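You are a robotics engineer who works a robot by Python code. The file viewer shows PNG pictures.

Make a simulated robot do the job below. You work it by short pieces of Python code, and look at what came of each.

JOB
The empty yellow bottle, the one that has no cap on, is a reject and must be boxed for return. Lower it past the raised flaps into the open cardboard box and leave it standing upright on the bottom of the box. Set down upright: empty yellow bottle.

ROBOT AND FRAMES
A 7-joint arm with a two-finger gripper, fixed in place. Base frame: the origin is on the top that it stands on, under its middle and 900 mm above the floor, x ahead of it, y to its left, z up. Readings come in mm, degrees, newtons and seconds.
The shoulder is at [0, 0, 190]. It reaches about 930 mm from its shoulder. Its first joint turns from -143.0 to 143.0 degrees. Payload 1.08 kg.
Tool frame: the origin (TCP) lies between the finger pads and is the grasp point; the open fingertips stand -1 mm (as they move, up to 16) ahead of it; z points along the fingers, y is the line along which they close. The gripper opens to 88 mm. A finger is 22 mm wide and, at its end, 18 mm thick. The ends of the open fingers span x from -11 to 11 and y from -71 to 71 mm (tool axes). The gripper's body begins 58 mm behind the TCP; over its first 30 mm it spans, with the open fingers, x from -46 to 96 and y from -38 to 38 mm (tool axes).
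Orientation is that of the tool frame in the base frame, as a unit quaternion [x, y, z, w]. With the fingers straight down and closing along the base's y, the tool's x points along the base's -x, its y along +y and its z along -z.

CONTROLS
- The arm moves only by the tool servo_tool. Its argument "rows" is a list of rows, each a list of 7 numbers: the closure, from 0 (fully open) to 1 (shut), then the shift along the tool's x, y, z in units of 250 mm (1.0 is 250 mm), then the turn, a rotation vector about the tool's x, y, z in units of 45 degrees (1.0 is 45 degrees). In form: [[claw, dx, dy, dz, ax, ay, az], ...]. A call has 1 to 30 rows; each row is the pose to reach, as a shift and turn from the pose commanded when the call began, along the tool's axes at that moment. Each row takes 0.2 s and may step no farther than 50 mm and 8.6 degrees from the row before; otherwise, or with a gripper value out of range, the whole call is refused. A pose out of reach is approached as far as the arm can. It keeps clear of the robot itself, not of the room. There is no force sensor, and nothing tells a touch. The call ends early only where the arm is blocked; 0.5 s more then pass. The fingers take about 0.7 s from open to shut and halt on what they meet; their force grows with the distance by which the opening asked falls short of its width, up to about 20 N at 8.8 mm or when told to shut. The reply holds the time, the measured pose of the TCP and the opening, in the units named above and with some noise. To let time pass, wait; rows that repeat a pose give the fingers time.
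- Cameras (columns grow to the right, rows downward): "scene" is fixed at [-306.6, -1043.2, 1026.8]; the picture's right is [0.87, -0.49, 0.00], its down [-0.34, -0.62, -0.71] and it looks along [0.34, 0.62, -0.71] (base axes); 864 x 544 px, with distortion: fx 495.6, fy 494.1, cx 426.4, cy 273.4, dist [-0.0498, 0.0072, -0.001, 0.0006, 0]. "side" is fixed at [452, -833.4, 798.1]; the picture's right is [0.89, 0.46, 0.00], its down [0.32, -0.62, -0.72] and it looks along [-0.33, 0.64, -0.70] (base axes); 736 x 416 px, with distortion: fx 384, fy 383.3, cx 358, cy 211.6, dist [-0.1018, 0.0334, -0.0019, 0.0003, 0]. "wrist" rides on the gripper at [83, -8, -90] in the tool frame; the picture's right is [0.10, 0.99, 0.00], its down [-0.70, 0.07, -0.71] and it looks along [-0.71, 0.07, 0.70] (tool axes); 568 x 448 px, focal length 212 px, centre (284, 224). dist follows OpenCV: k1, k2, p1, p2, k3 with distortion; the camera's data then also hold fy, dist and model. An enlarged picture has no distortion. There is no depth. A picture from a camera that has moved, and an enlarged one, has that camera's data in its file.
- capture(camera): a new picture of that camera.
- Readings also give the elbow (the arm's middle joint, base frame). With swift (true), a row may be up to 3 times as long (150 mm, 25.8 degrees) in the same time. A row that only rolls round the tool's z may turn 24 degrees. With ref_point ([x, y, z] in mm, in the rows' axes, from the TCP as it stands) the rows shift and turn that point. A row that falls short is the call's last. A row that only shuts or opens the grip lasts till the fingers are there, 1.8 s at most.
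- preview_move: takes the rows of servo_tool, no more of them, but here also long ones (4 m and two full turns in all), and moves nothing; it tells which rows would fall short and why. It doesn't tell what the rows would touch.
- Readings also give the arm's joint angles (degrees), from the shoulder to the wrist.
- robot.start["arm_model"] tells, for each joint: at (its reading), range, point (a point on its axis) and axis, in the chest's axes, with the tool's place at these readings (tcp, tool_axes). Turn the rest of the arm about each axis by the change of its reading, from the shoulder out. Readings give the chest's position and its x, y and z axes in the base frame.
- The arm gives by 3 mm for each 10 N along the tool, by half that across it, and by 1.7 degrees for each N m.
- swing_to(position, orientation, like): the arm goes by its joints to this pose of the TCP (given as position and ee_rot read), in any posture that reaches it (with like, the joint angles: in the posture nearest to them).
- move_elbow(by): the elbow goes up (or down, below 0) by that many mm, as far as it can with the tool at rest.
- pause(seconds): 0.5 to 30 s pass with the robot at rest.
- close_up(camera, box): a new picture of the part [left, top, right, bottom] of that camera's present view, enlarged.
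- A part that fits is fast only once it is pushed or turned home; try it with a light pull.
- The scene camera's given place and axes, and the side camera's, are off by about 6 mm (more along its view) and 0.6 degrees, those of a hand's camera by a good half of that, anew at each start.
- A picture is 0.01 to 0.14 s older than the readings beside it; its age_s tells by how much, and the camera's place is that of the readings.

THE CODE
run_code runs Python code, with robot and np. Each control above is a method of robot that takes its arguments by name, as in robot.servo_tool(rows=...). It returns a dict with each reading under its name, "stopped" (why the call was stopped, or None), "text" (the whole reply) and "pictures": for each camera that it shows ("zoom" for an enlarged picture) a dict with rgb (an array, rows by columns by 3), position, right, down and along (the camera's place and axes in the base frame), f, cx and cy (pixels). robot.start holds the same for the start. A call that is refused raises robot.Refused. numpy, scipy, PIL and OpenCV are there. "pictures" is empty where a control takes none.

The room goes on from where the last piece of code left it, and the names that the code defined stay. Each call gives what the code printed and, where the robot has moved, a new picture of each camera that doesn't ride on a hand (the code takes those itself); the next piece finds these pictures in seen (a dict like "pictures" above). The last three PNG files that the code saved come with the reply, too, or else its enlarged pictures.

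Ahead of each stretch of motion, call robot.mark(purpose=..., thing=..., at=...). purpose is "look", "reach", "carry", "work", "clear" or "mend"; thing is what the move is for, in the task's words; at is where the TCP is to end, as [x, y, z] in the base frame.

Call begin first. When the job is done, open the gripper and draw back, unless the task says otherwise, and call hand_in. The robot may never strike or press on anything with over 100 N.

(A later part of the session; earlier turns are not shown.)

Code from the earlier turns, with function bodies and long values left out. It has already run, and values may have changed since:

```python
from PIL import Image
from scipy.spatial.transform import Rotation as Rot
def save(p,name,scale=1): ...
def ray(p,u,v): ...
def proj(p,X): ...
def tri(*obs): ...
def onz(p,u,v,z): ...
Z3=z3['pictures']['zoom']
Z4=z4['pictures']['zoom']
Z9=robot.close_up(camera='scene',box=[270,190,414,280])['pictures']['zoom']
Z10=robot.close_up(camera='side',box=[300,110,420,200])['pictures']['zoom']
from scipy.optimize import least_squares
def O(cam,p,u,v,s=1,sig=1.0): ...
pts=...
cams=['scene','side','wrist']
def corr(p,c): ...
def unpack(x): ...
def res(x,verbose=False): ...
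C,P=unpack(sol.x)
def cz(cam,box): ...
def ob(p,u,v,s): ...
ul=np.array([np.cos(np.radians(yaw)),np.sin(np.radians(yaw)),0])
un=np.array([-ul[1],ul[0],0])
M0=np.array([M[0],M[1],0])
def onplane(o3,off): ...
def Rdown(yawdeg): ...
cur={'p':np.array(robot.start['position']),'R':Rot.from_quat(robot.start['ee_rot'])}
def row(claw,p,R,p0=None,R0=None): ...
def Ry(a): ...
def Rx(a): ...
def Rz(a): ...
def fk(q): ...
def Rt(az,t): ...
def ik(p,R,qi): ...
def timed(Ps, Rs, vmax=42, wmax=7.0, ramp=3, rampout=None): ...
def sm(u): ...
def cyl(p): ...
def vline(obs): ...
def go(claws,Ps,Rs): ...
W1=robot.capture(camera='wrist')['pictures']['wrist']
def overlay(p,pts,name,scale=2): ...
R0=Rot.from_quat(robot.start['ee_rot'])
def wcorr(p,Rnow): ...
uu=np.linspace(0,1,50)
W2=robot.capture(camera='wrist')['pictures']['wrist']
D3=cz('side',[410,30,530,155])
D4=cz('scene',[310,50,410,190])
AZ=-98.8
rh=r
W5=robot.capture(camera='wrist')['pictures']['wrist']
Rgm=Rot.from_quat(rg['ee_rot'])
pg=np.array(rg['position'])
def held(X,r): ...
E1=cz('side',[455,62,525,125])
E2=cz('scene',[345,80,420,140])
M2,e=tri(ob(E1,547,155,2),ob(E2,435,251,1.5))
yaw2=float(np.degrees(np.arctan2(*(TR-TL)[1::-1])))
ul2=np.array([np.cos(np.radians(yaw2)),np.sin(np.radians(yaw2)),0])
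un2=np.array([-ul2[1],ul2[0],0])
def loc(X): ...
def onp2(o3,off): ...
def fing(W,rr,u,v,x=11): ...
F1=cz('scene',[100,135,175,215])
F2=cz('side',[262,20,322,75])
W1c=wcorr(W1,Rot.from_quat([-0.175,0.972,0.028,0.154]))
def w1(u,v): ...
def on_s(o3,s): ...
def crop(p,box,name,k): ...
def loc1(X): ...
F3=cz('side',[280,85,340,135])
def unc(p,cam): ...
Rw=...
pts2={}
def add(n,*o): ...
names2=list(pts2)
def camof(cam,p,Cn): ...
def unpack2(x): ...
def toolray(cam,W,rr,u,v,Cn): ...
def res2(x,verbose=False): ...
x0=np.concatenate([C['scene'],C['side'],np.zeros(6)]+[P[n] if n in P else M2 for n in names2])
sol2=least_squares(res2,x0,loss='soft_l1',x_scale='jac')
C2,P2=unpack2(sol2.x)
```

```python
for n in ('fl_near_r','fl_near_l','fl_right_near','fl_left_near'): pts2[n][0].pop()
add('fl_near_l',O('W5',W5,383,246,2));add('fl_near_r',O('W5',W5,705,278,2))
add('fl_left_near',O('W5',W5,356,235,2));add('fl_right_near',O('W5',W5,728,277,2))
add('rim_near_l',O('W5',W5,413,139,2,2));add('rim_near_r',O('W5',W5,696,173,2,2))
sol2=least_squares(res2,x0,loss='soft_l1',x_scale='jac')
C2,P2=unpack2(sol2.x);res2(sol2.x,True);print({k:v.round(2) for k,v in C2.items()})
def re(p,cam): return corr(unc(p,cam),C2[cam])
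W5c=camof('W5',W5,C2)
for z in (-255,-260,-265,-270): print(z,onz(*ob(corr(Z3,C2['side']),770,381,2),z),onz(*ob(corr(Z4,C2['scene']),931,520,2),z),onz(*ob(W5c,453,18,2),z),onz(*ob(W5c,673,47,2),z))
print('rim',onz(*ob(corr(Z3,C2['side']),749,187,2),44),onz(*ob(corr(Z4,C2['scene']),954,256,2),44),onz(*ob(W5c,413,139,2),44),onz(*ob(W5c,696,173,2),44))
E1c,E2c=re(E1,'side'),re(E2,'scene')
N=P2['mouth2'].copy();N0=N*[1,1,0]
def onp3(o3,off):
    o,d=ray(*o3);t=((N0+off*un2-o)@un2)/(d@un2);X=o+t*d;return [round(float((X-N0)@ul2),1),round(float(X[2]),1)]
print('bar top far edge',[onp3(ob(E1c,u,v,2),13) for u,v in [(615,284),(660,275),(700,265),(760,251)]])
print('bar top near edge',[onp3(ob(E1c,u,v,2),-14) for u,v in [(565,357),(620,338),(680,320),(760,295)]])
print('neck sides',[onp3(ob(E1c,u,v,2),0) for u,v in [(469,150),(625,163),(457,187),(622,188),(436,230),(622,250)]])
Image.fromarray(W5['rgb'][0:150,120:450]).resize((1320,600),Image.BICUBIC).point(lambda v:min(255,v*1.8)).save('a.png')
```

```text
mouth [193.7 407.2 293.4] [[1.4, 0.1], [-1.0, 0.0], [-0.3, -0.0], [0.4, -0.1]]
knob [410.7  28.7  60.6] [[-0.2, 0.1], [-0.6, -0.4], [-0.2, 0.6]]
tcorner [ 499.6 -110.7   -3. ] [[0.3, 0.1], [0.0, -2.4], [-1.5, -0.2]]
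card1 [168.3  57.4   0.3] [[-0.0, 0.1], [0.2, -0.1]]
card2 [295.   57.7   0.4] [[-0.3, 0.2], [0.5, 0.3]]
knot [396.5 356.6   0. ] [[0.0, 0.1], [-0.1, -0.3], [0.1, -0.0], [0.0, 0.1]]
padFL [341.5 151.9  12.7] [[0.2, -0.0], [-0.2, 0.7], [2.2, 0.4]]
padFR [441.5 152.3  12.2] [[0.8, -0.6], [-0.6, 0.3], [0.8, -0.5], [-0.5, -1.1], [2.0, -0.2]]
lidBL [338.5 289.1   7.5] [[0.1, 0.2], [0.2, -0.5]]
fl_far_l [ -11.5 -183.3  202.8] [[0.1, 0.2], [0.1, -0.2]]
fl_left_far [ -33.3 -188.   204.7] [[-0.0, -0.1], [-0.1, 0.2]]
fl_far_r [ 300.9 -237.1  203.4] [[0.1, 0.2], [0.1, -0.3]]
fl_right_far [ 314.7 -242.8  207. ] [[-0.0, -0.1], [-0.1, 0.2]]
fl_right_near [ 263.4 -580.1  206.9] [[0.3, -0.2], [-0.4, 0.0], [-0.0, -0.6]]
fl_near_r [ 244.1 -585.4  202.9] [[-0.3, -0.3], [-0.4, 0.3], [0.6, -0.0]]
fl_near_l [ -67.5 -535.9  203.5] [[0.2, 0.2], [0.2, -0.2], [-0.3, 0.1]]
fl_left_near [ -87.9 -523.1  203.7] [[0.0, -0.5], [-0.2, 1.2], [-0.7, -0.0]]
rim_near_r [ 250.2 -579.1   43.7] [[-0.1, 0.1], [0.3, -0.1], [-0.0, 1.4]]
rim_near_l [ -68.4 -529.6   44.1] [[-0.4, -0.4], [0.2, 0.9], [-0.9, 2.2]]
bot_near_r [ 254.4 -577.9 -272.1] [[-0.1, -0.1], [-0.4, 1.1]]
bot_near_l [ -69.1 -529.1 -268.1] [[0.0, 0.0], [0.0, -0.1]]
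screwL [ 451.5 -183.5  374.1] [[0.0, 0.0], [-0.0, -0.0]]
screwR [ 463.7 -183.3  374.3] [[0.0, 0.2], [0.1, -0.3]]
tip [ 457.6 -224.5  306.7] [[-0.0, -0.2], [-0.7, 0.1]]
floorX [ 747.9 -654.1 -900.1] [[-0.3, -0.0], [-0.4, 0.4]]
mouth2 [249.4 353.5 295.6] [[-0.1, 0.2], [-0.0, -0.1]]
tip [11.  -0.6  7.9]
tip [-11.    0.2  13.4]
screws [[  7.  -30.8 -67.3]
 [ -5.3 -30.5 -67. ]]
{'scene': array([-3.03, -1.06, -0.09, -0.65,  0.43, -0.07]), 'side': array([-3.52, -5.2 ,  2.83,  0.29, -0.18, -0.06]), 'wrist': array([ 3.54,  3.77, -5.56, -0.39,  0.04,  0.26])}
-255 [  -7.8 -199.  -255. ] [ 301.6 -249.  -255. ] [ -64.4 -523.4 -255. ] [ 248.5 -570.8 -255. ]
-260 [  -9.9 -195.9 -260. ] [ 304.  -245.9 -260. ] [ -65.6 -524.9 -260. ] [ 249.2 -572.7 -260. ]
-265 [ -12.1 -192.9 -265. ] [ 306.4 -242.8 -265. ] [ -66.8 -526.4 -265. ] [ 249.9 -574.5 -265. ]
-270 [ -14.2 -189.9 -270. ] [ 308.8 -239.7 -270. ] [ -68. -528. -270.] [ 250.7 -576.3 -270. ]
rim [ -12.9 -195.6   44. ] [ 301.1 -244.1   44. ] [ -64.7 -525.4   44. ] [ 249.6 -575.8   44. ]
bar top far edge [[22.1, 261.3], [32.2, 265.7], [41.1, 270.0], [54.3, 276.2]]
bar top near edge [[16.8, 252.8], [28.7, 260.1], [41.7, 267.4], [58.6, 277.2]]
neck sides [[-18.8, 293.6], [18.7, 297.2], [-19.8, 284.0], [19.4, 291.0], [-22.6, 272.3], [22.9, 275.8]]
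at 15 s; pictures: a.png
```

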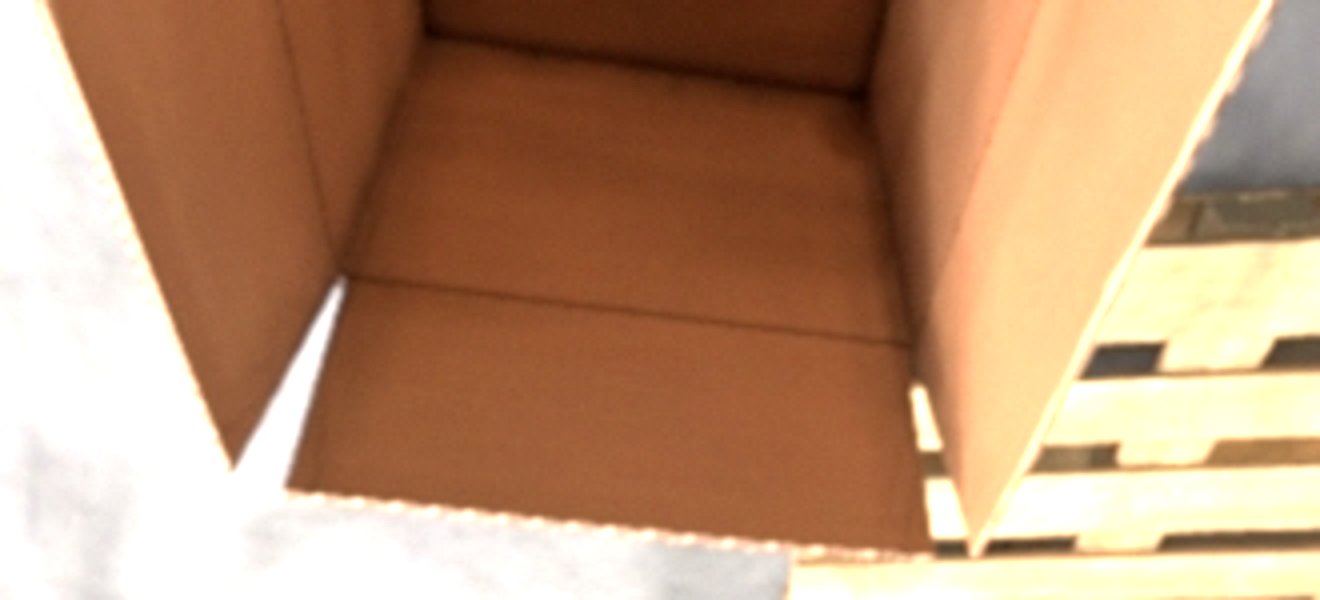

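```python
C=C2
T=20
N=np.array([249.5,355.,294.5]);N0=N*[1,1,0]
AZ2=yaw2+90
Rg2=Rt(AZ2,T);zg2=Rg2.as_matrix()[:,2]
G2=N0-un2*2+[0,0,291.5];PRE2=G2-zg2*58
print(G2,PRE2)
BC=np.array([116.,-384.,0]);AZF=-98.8
def dirv(a): return np.array([np.cos(np.radians(a)),np.sin(np.radians(a)),0])
TF=BC-48*dirv(AZF-90)-2*dirv(AZF);print(TF)
for z in (530,545,560):
    q,e=ik(TF+[0,0,z],Rt(AZF,T),np.array([60,5,0,12,0,35,20.]));print(z,q.round(1),round(e,1))
u=np.linspace(0,1,400)
r0,a0,z0=cyl(cur['p']);r1,a1,z1_=cyl(PRE2)
aa=a0+(a1-a0)*u;rr=r0+(r1-r0)*u;zz=z0+(z1_-z0)*(0.55*u+0.45*u**5)
Ps=np.stack([rr*np.cos(np.radians(aa)),rr*np.sin(np.radians(aa)),zz],1)
Rs=Rot.concatenate([Rt(AZ+(AZ2-AZ)*x,18+(T-18)*x) for x in u])
Pb,Rb=timed(Ps,Rs,vmax=46,wmax=8.0,ramp=3,rampout=4)
cl=1-0.58*sm(np.arange(1,len(Pb)+1)/8)
print(len(Pb),Pb.round(0).tolist())
print(robot.preview_move(rows=[row(c,p,R) for c,p,R in zip(cl,Pb,Rb)]+[row(.42,G2,Rg2)])['text'])
way=[((330,-270,470),-50),((420,0,430),10),((360,220,390),60),(PRE2,AZ2),(G2,AZ2),(G2+[0,0,50],AZ2),((370,215,460),55),((425,0,530),5),((370,-210,540),-45),((270,-325,540),-75),(TF+[0,0,535],AZF),(TF+[0,0,280],AZF),(TF+[0,0,28],AZF)]
print(robot.preview_move(rows=[row(1,p,Rt(a,T)) for p,a in way])['text'])
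```

```text
[249.61660276 353.00340194 291.5       ] [250.77313707 333.1999761  346.00217201]
[ 163.74093398 -389.36686338    0.        ]
530 [62.5  6.5 -1.4  9.7 -9.8 35.1 33.6] 0.0
545 [ 62.3   7.3  -1.3   7.7 -10.4  37.   32.6] 0.0
560 [ 59.1   8.2  -0.1   5.5 -14.1  39.   31.5] 0.5
27 [[125.0, -385.0, 485.0], [149.0, -377.0, 483.0], [182.0, -363.0, 480.0], [214.0, -346.0, 477.0], [244.0, -325.0, 474.0], [273.0, -302.0, 471.0], [300.0, -277.0, 467.0], [324.0, -249.0, 464.0], [345.0, -219.0, 461.0], [364.0, -188.0, 458.0], [380.0, -154.0, 454.0], [393.0, -120.0, 451.0], [402.0, -84.0, 447.0], [409.0, -47.0, 443.0], [412.0, -11.0, 438.0], [411.0, 27.0, 434.0], [408.0, 64.0, 429.0], [401.0, 100.0, 423.0], [391.0, 136.0, 416.0], [377.0, 171.0, 409.0], [361.0, 204.0, 401.0], [342.0, 236.0, 392.0], [319.0, 266.0, 381.0], [295.0, 294.0, 369.0], [272.0, 315.0, 357.0], [257.0, 329.0, 349.0], [251.0, 333.0, 346.0]]
would fall short: row 25, 26, 27, 28 (row 25: joint 6 at its end (1 is at the shoulder); short by 14.0 mm and 151.0 degrees; another posture of the arm reaches the last pose)
would fall short: row 4, 5, 6, 7 (row 4: joint 6 at its end (1 is at the shoulder); short by 73.0 mm and 146.0 degrees; another posture of the arm reaches the last pose)
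at 15 s; pictures: scene, side
```

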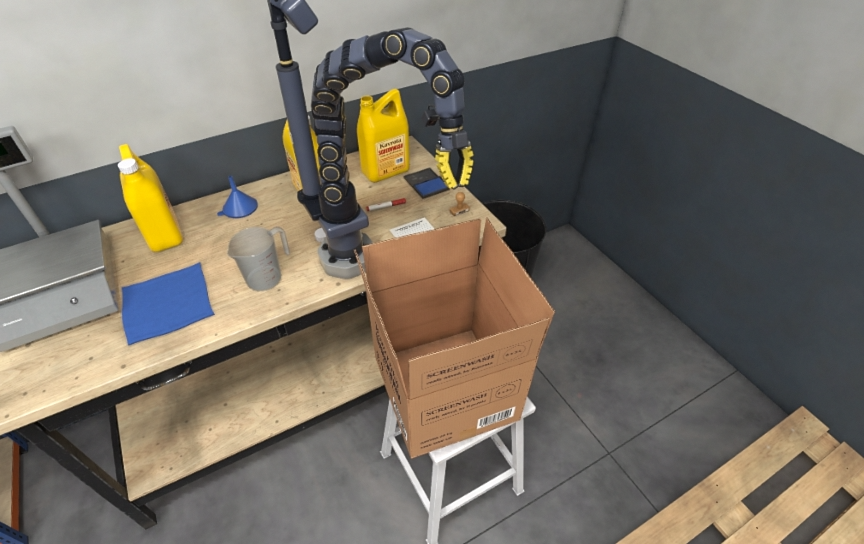

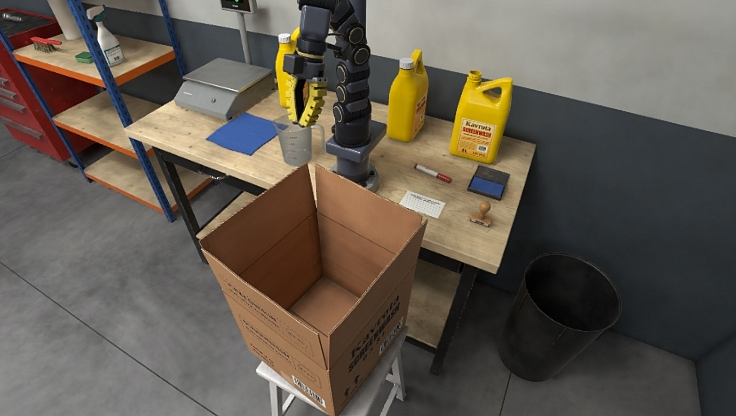

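```python
def mkrows(claws,Ps,Rs):
    if np.isscalar(claws): claws=[claws]*len(Ps)
    out=[];prev=np.zeros(3)
    for c,p,R in zip(claws,Ps,Rs):
        rw=row(c,p,R);v=np.array(rw[4:]);n=np.linalg.norm(v)
        if n>1e-6:
            alt=v*(1-8/n)
            if np.linalg.norm(alt-prev)<np.linalg.norm(v-prev): v=alt
        prev=v;out.append(rw[:4]+[float(a) for a in v])
    return out
def go(claws,Ps,Rs):
    r=robot.servo_tool(rows=mkrows(claws,Ps,Rs))
    cur['p']=np.array(Ps[-1]);cur['R']=Rs[len(Ps)-1]
    print(r['text']);print('stopped',r['stopped'],'err',(np.array(r['position'])-cur['p']).round(1),np.degrees((Rot.from_quat(r['ee_rot'])*cur['R'].inv()).as_rotvec()).round(2))
    return r
rb=mkrows(list(cl)+[.42],list(Pb)+[G2],list(Rb)+[Rg2]);a=np.array(rb)
print(np.linalg.norm(np.diff(a[:-1,4:],axis=0),axis=1).max()*45)
print(robot.preview_move(rows=rb)['text'])
print(robot.preview_move(rows=mkrows(1,[np.array(p) for p,a in way],[Rt(a,T) for p,a in way]))['text'])
```

```text
7.846076794823835
every row is in reach
every row is in reach
at 15 s; pictures: scene, side
```

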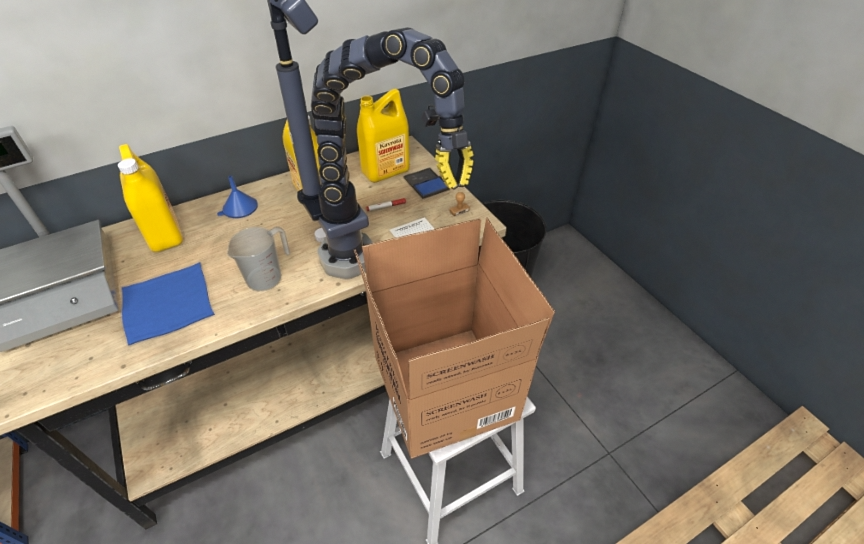

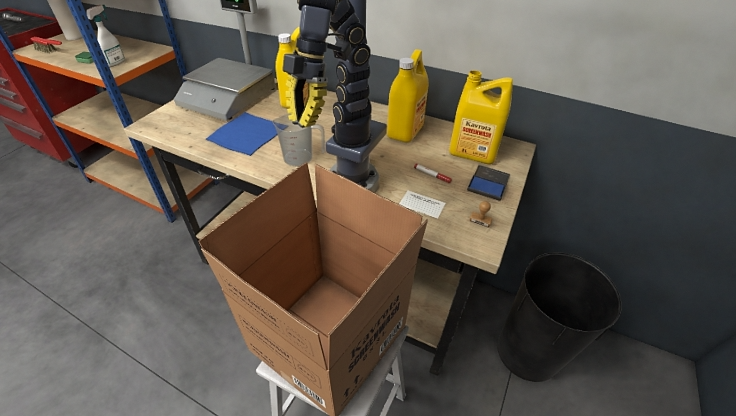

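```python
robot.mark(purpose='mend',thing='empty yellow bottle',at=[float(v) for v in G2])
r=go(list(cl),Pb,Rb);rp=r
def wnow(W,rr):
    Rm=Rot.from_quat(rr['ee_rot']);return corr(W,np.concatenate([Rm.apply(C['wrist'][:3]),Rm.apply(C['wrist'][3:])]))
W6=wnow(robot.capture(camera='wrist')['pictures']['wrist'],r)
ring=[N+18.7*dirv(a) for a in range(0,360,45)]
overlay(W6,[N]+ring,'a.png')
H1=cz('side',[445,30,535,110]);H2_=cz('scene',[335,45,425,135])
overlay(H1,[N,r['position']],'b.png',2);overlay(H2_,[N,r['position']],'c.png',1.5)
```

```text
clock: 21.1
position: [252.8, 332.3, 346.1]
ee_rot: [0.717, -0.676, -0.125, -0.117]
grip_width: 52.3
joint angles: [-60.9, 4.0, 15.9, 22.7, -20.0, 20.2, -36.2]
elbow: [175.4, 104.3, 610.2]
joints allow a turn about the tool's z of: [240.0, -150.0]
chest position: [1.0, 0.6, 276.0]
chest axes: [[1.0, 0.0, 0.0], [0.0, 1.0, 0.0], [0.0, 0.0, 1.0]]
stopped None err [ 2.  -0.9  0.1] [-0.29  0.05  0.04]
at 21 s; pictures: scene, side, a.png, b.png, c.png
```

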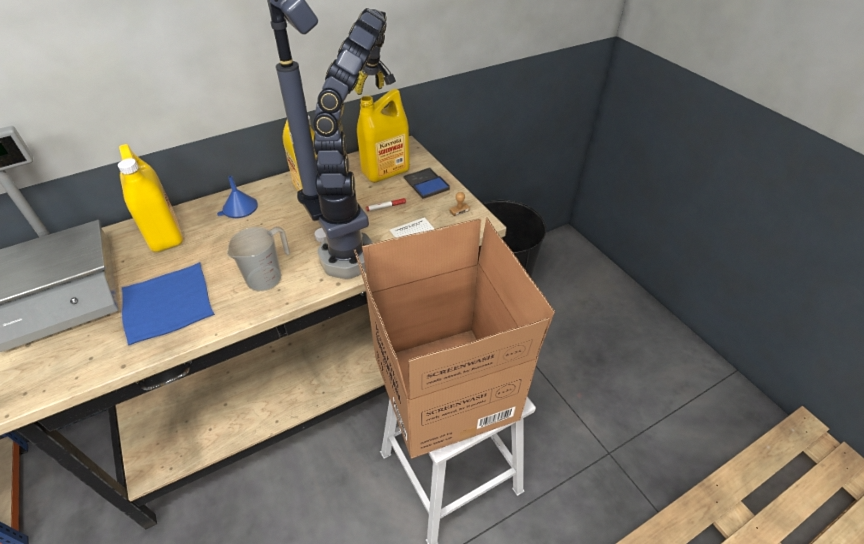

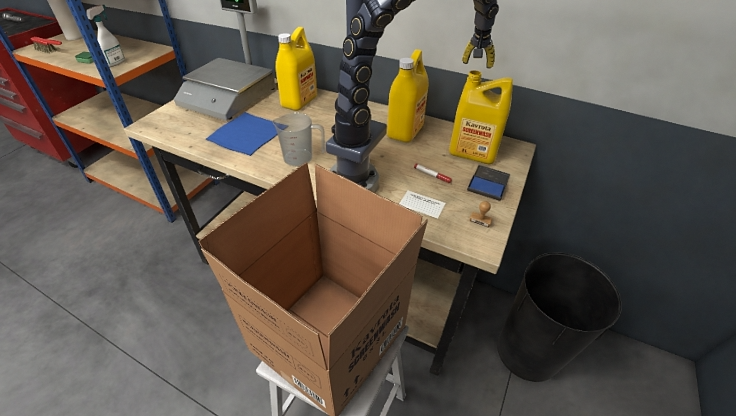

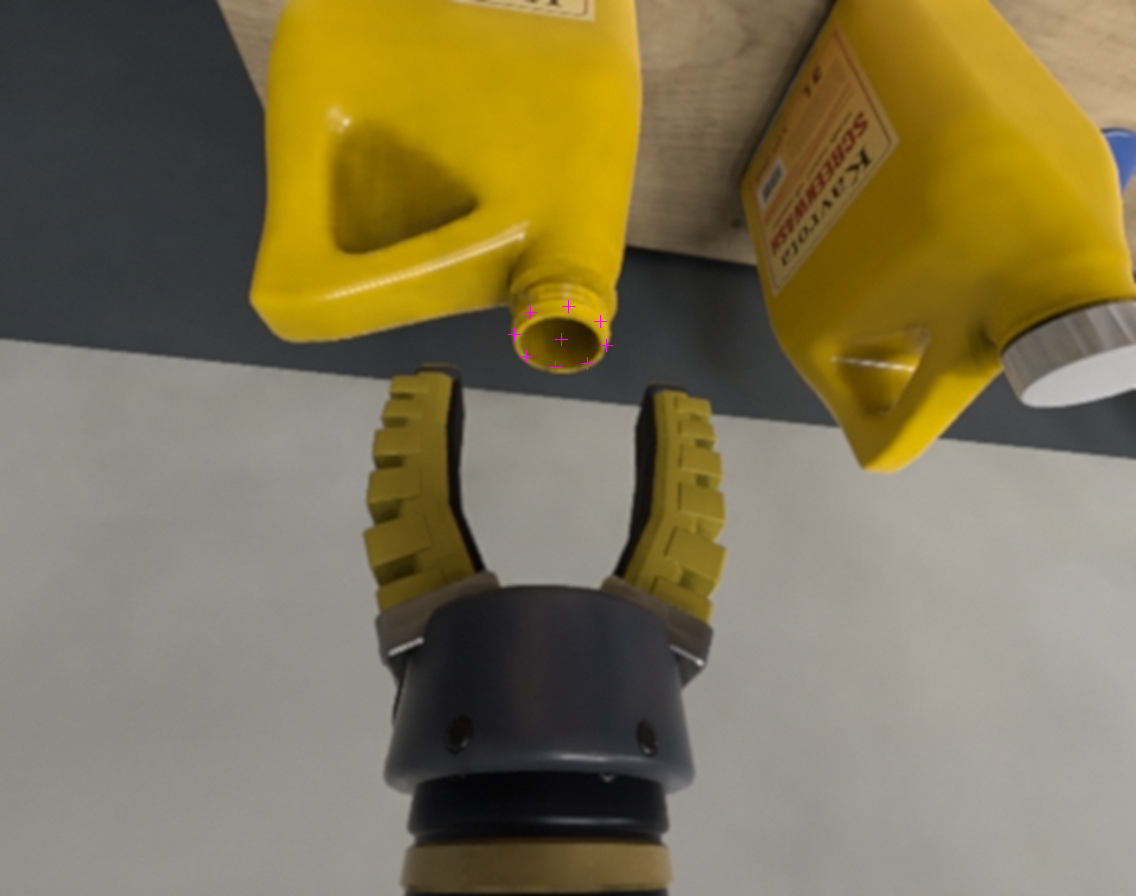

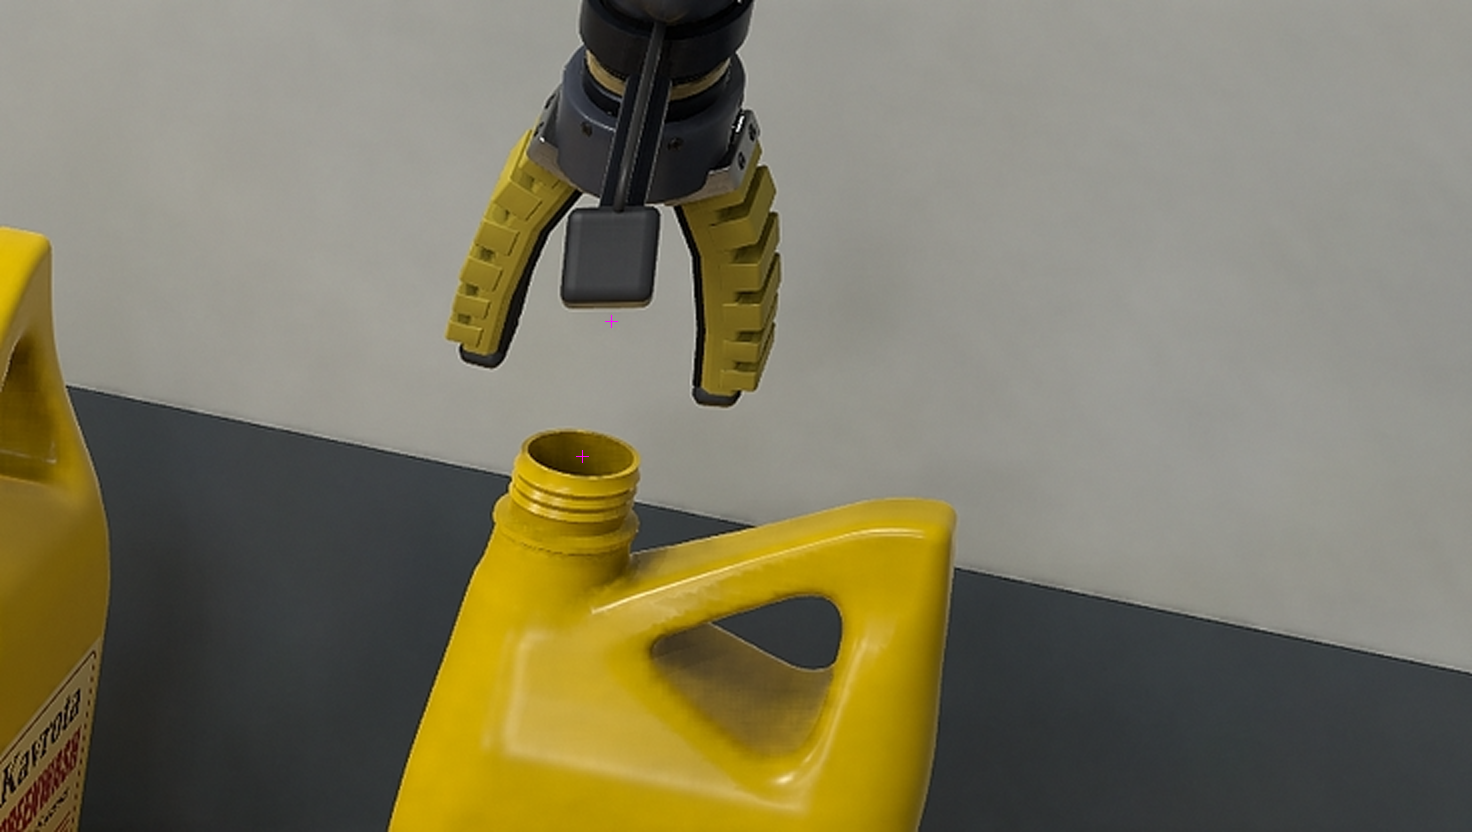

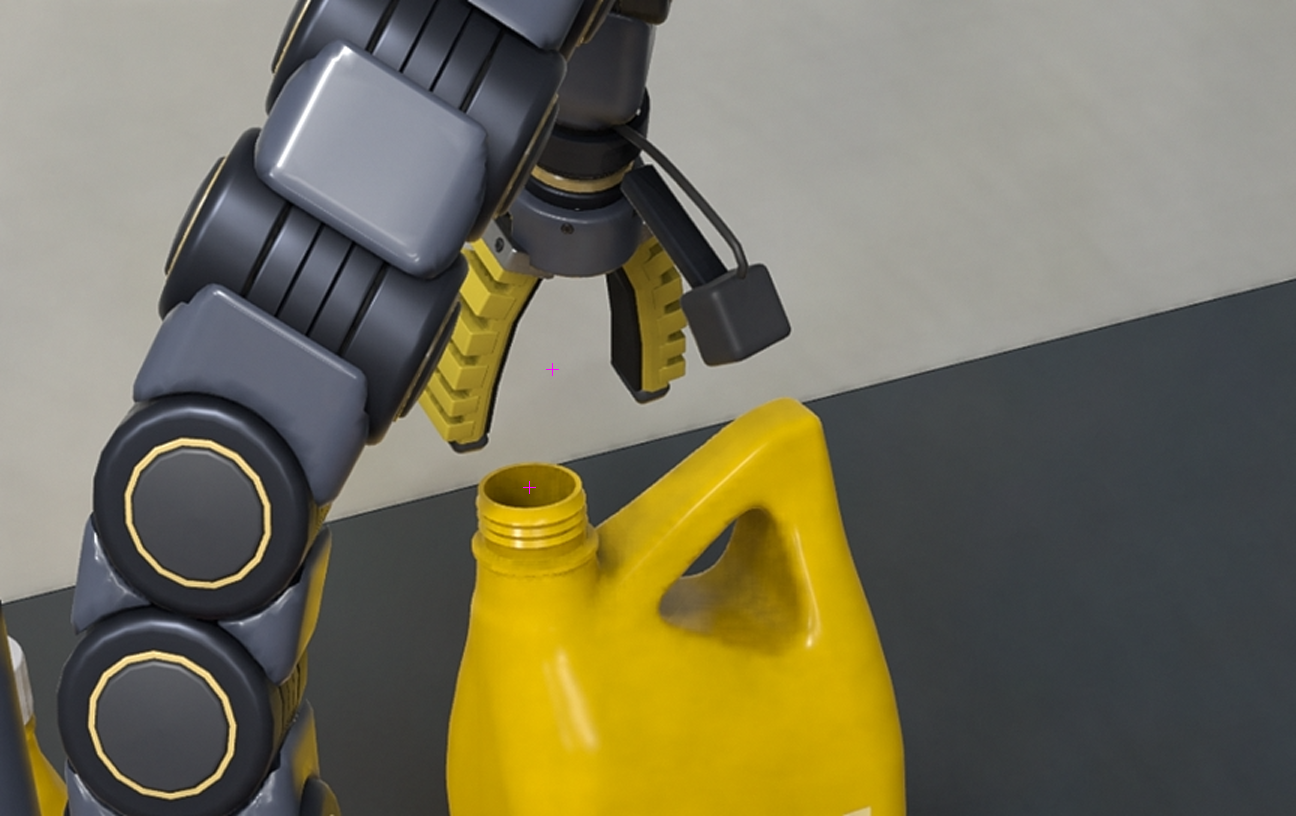

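```python
Nn,e=tri(ob(W6,561,344,2),ob(H1,580,454,2),ob(H2_,531,486,1.5));print('mouth',Nn,e)
print('fixed only',tri(ob(H1,580,454,2),ob(H2_,531,486,1.5)))
Rm=Rot.from_quat(rp['ee_rot']);pp=np.array(rp['position'])
for n,a,b,c in [('right tip inner near',(694,399),(642,402),(461,371)),('left tip inner near',(502,361),(489,443),(646,389))]:
    X,e=tri(ob(H1,*a,2),ob(H2_,*b,1.5));print(n,X,e,Rm.inv().apply(X-pp).round(1),fing(W6,rp,*c))
print('tip bottom',tri(ob(H1,716,406,2),ob(H2_,654,402,1.5)))
WZ=wnow(robot.close_up(camera='wrist',box=[200,110,360,230])['pictures']['zoom'],rp)
overlay(WZ,[Nn]+[Nn+18.7*dirv(a) for a in range(0,360,45)]+[Nn*[1,1,0]+[0,0,274]+22.7*dirv(a) for a in (180,225,270,315,0)],'a.png',2)
```

```text
mouth [249.3 354.7 295.5] [1.2, 0.6, 0.9]
fixed only (array([249.2, 352.5, 295.9]), [0.1, 0.1])
right tip inner near [283.3 326.4 330.1] [0.3, 0.3] [ 12.6 -30.1  12.4] [-28.4, 8.8]
left tip inner near [224.1 325.  330.1] [0.8, 0.8] [10.7 29.1 13.2] [26.7, 6.8]
tip bottom (array([289.5, 330.3, 327.4]), [0.6, 0.6])
at 21 s; pictures: a.png
```

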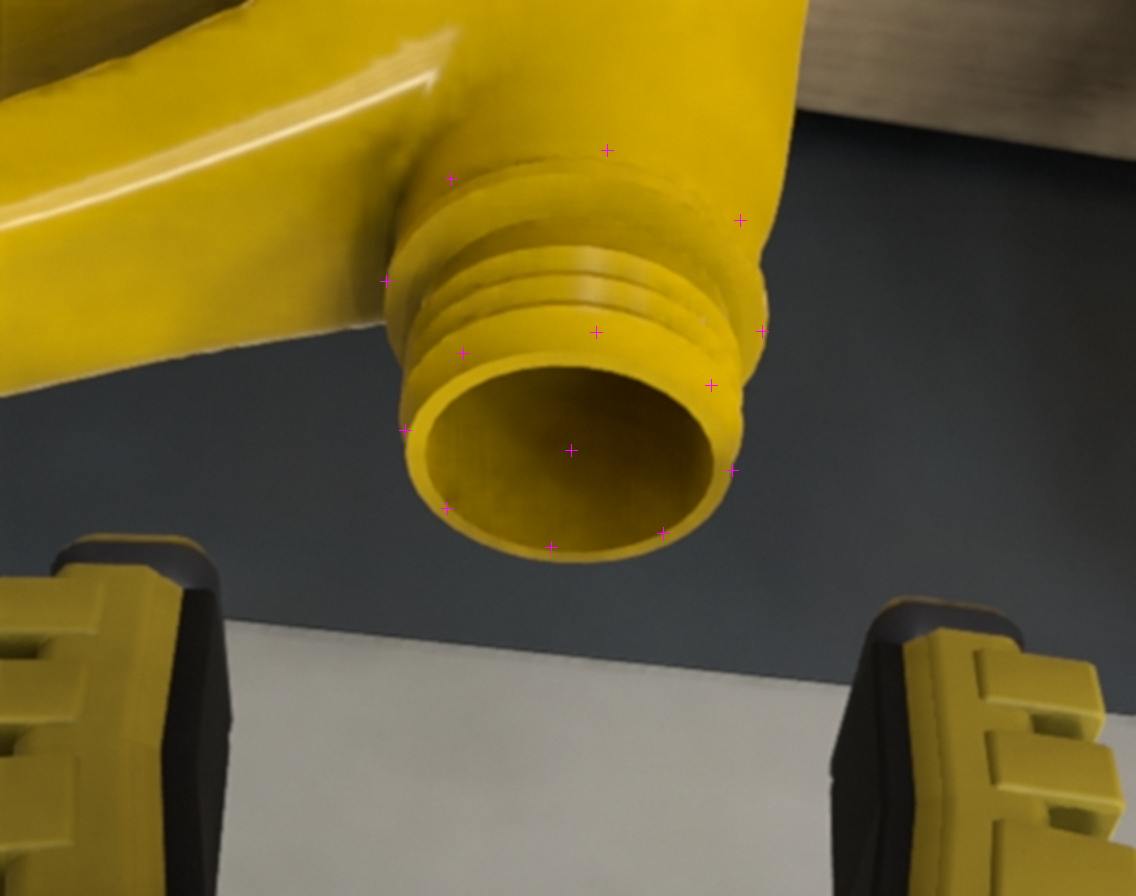

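```python
Nn=np.array([249.3,354.6,296.])
G2d=Nn*[1,1,0]-un2*2+[0,0,291.8]
G2c=G2d-np.array([1.8,-0.5,1.0])
Pd,Rd=timed(cur['p']+(G2c-cur['p'])*uu[:,None],Rot.concatenate([Rg2]*50),vmax=18,ramp=2)
robot.mark(purpose='mend',thing='empty yellow bottle',at=[float(v) for v in G2d])
r=go(list(np.linspace(0.43,0.47,len(Pd))),Pd,Rd);print('vs desired',np.array(r['position'])-G2d)
WZ=wnow(robot.close_up(camera='wrist',box=[190,130,370,290])['pictures']['zoom'],r);save(WZ,'a.png',2)
H3=cz('side',[452,52,512,102]);H4=cz('scene',[340,70,410,120])
save(H3,'b.png',2);save(H4,'c.png',1.5)
```

```text
clock: 22.5
position: [247.9, 354.2, 292.2]
ee_rot: [0.716, -0.677, -0.125, -0.118]
grip_width: 49.6
joint angles: [-60.6, 6.0, 15.5, 24.3, -19.9, 16.2, -35.5]
elbow: [187.4, 133.3, 584.3]
joints allow a turn about the tool's z of: [240.0, -150.0]
chest position: [1.0, 0.6, 276.0]
chest axes: [[1.0, 0.0, 0.0], [0.0, 1.0, 0.0], [0.0, 0.0, 1.0]]
stopped None err [0.3 1.1 1.4] [-0.21  0.   -0.13]
vs desired [-1.51660276  1.59659806  0.4       ]
at 22 s; pictures: scene, side, a.png, b.png, c.png
```

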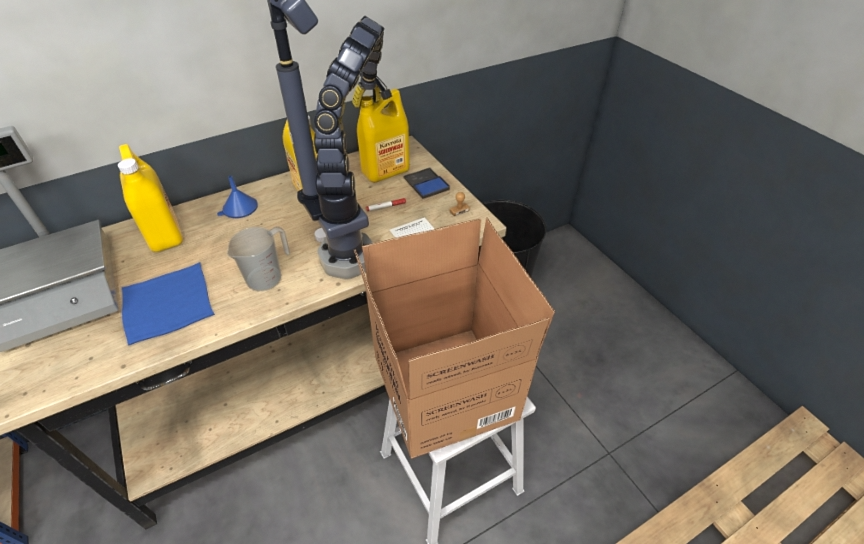

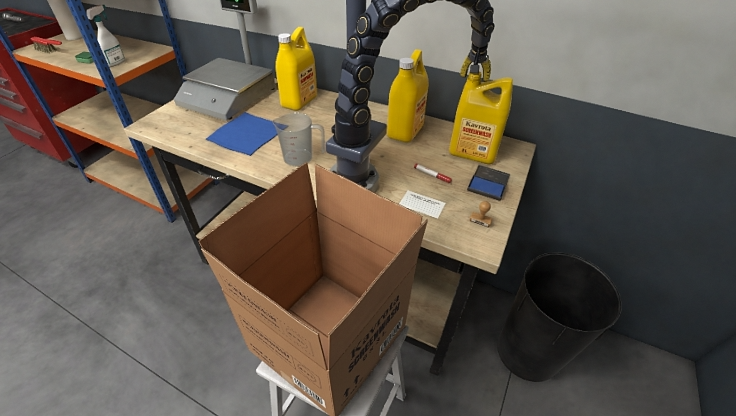

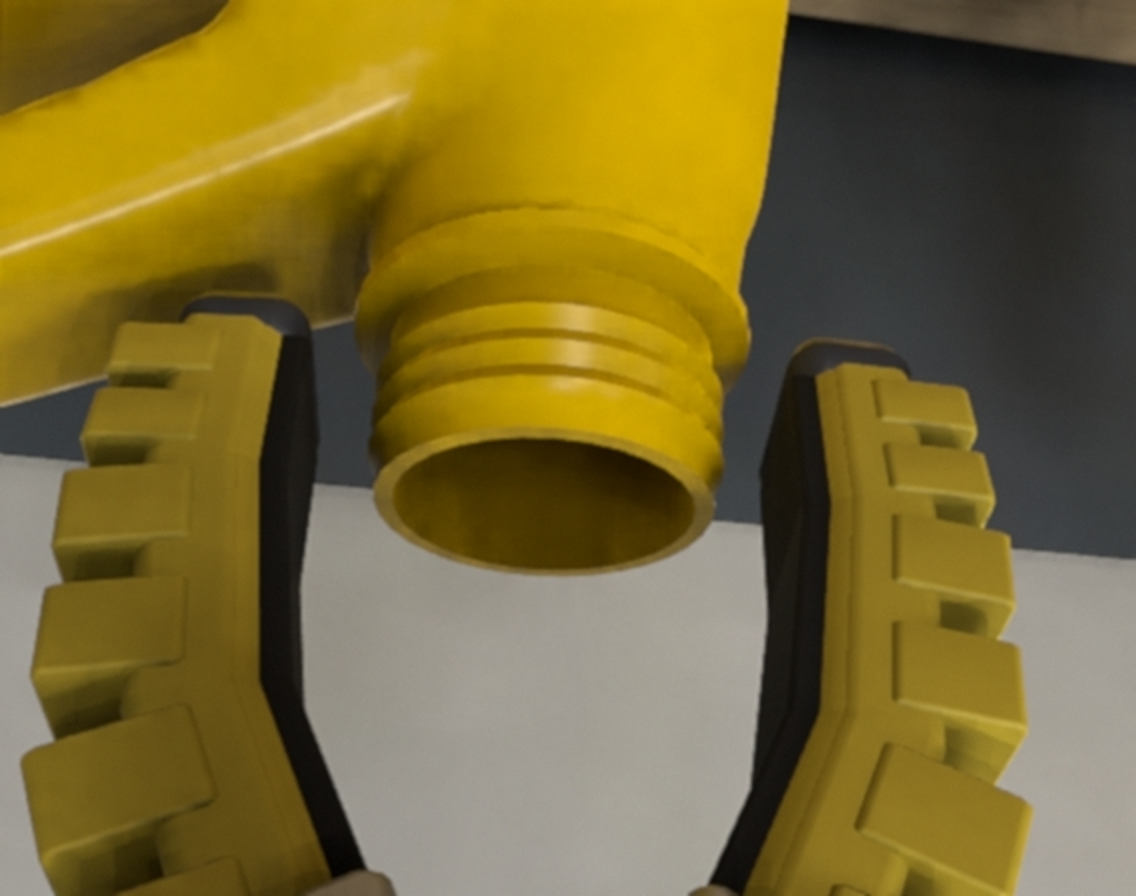

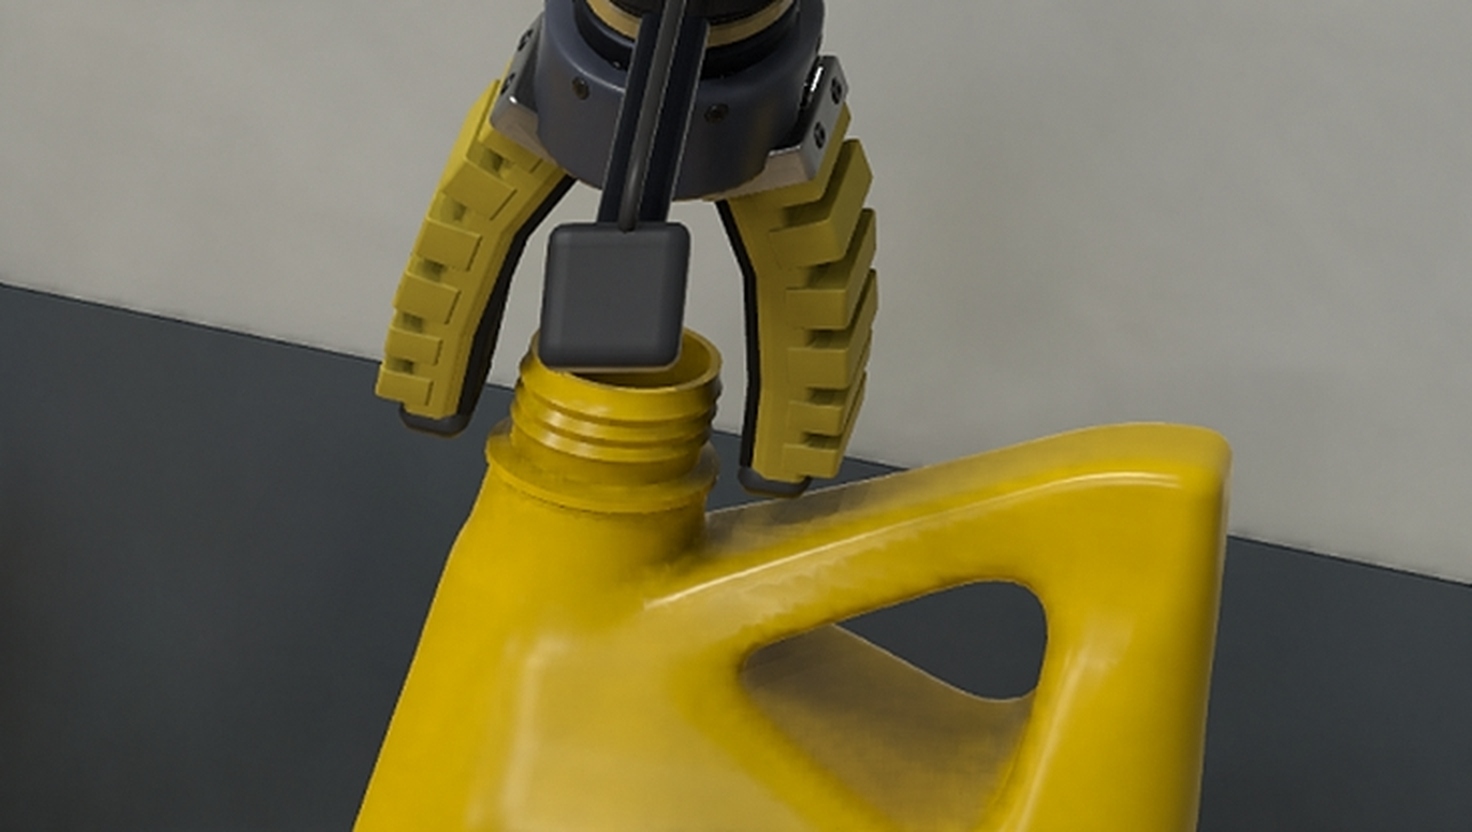

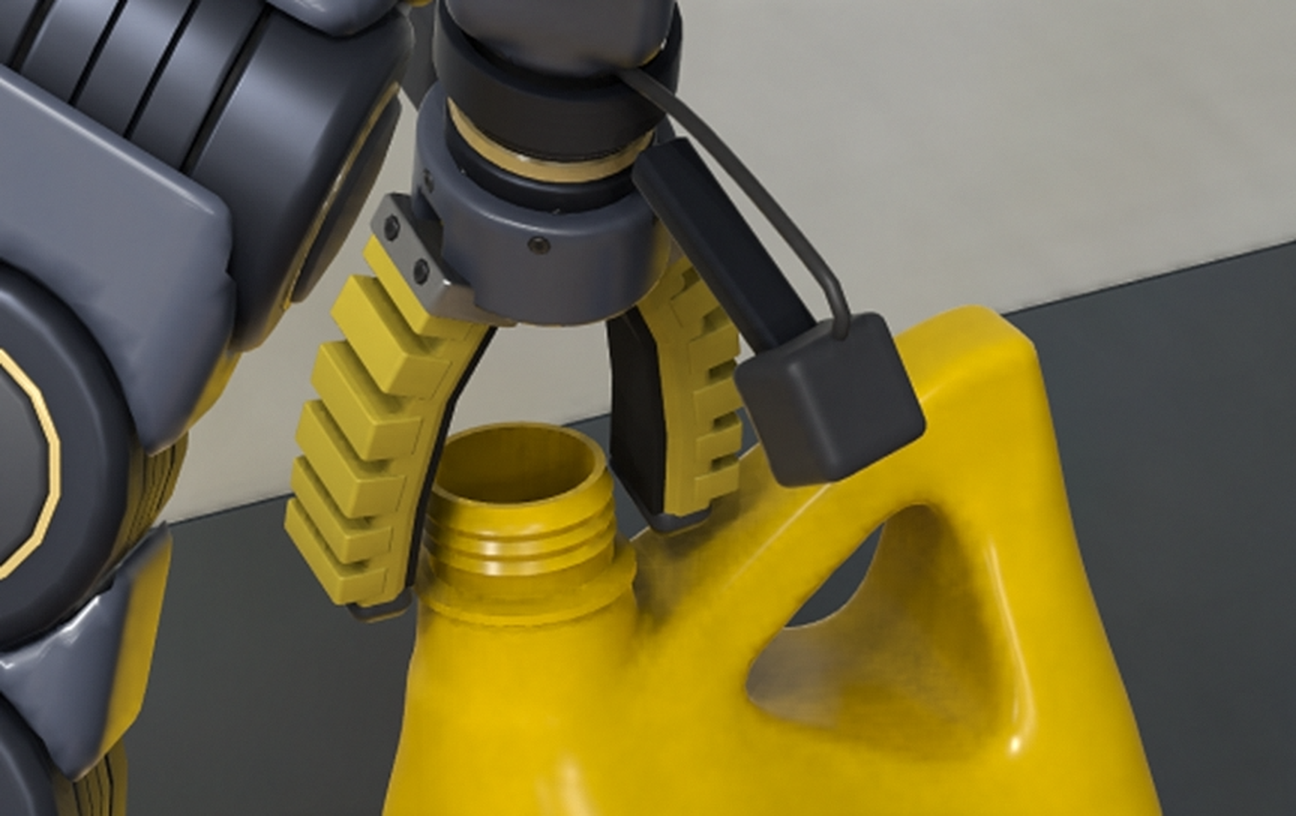

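```python
r=go([1.0],[cur['p']],Rot.concatenate([Rg2]));rg2=r
WZ1=wnow(robot.close_up(camera='wrist',box=[190,130,370,290])['pictures']['zoom'],r);save(WZ1,'a.png',2)
W7=wnow(robot.capture(camera='wrist')['pictures']['wrist'],r)
H5=cz('side',[452,52,512,102]);H6=cz('scene',[340,70,410,120])
save(H5,'b.png',2);save(H6,'c.png',1.5)
```

```text
clock: 23.5
position: [247.8, 352.6, 293.1]
ee_rot: [0.715, -0.677, -0.126, -0.119]
grip_width: 32.7
joint angles: [-60.5, 6.0, 15.5, 24.3, -19.9, 16.2, -35.5]
elbow: [187.5, 132.0, 582.1]
joints allow a turn about the tool's z of: [240.0, -150.0]
chest position: [1.0, 0.6, 276.0]
chest axes: [[1.0, 0.0, 0.0], [0.0, 1.0, 0.0], [0.0, 0.0, 1.0]]
stopped None err [ 0.2 -0.5  2.3] [-0.04  0.02 -0.21]
at 24 s; pictures: scene, side, a.png, b.png, c.png
```

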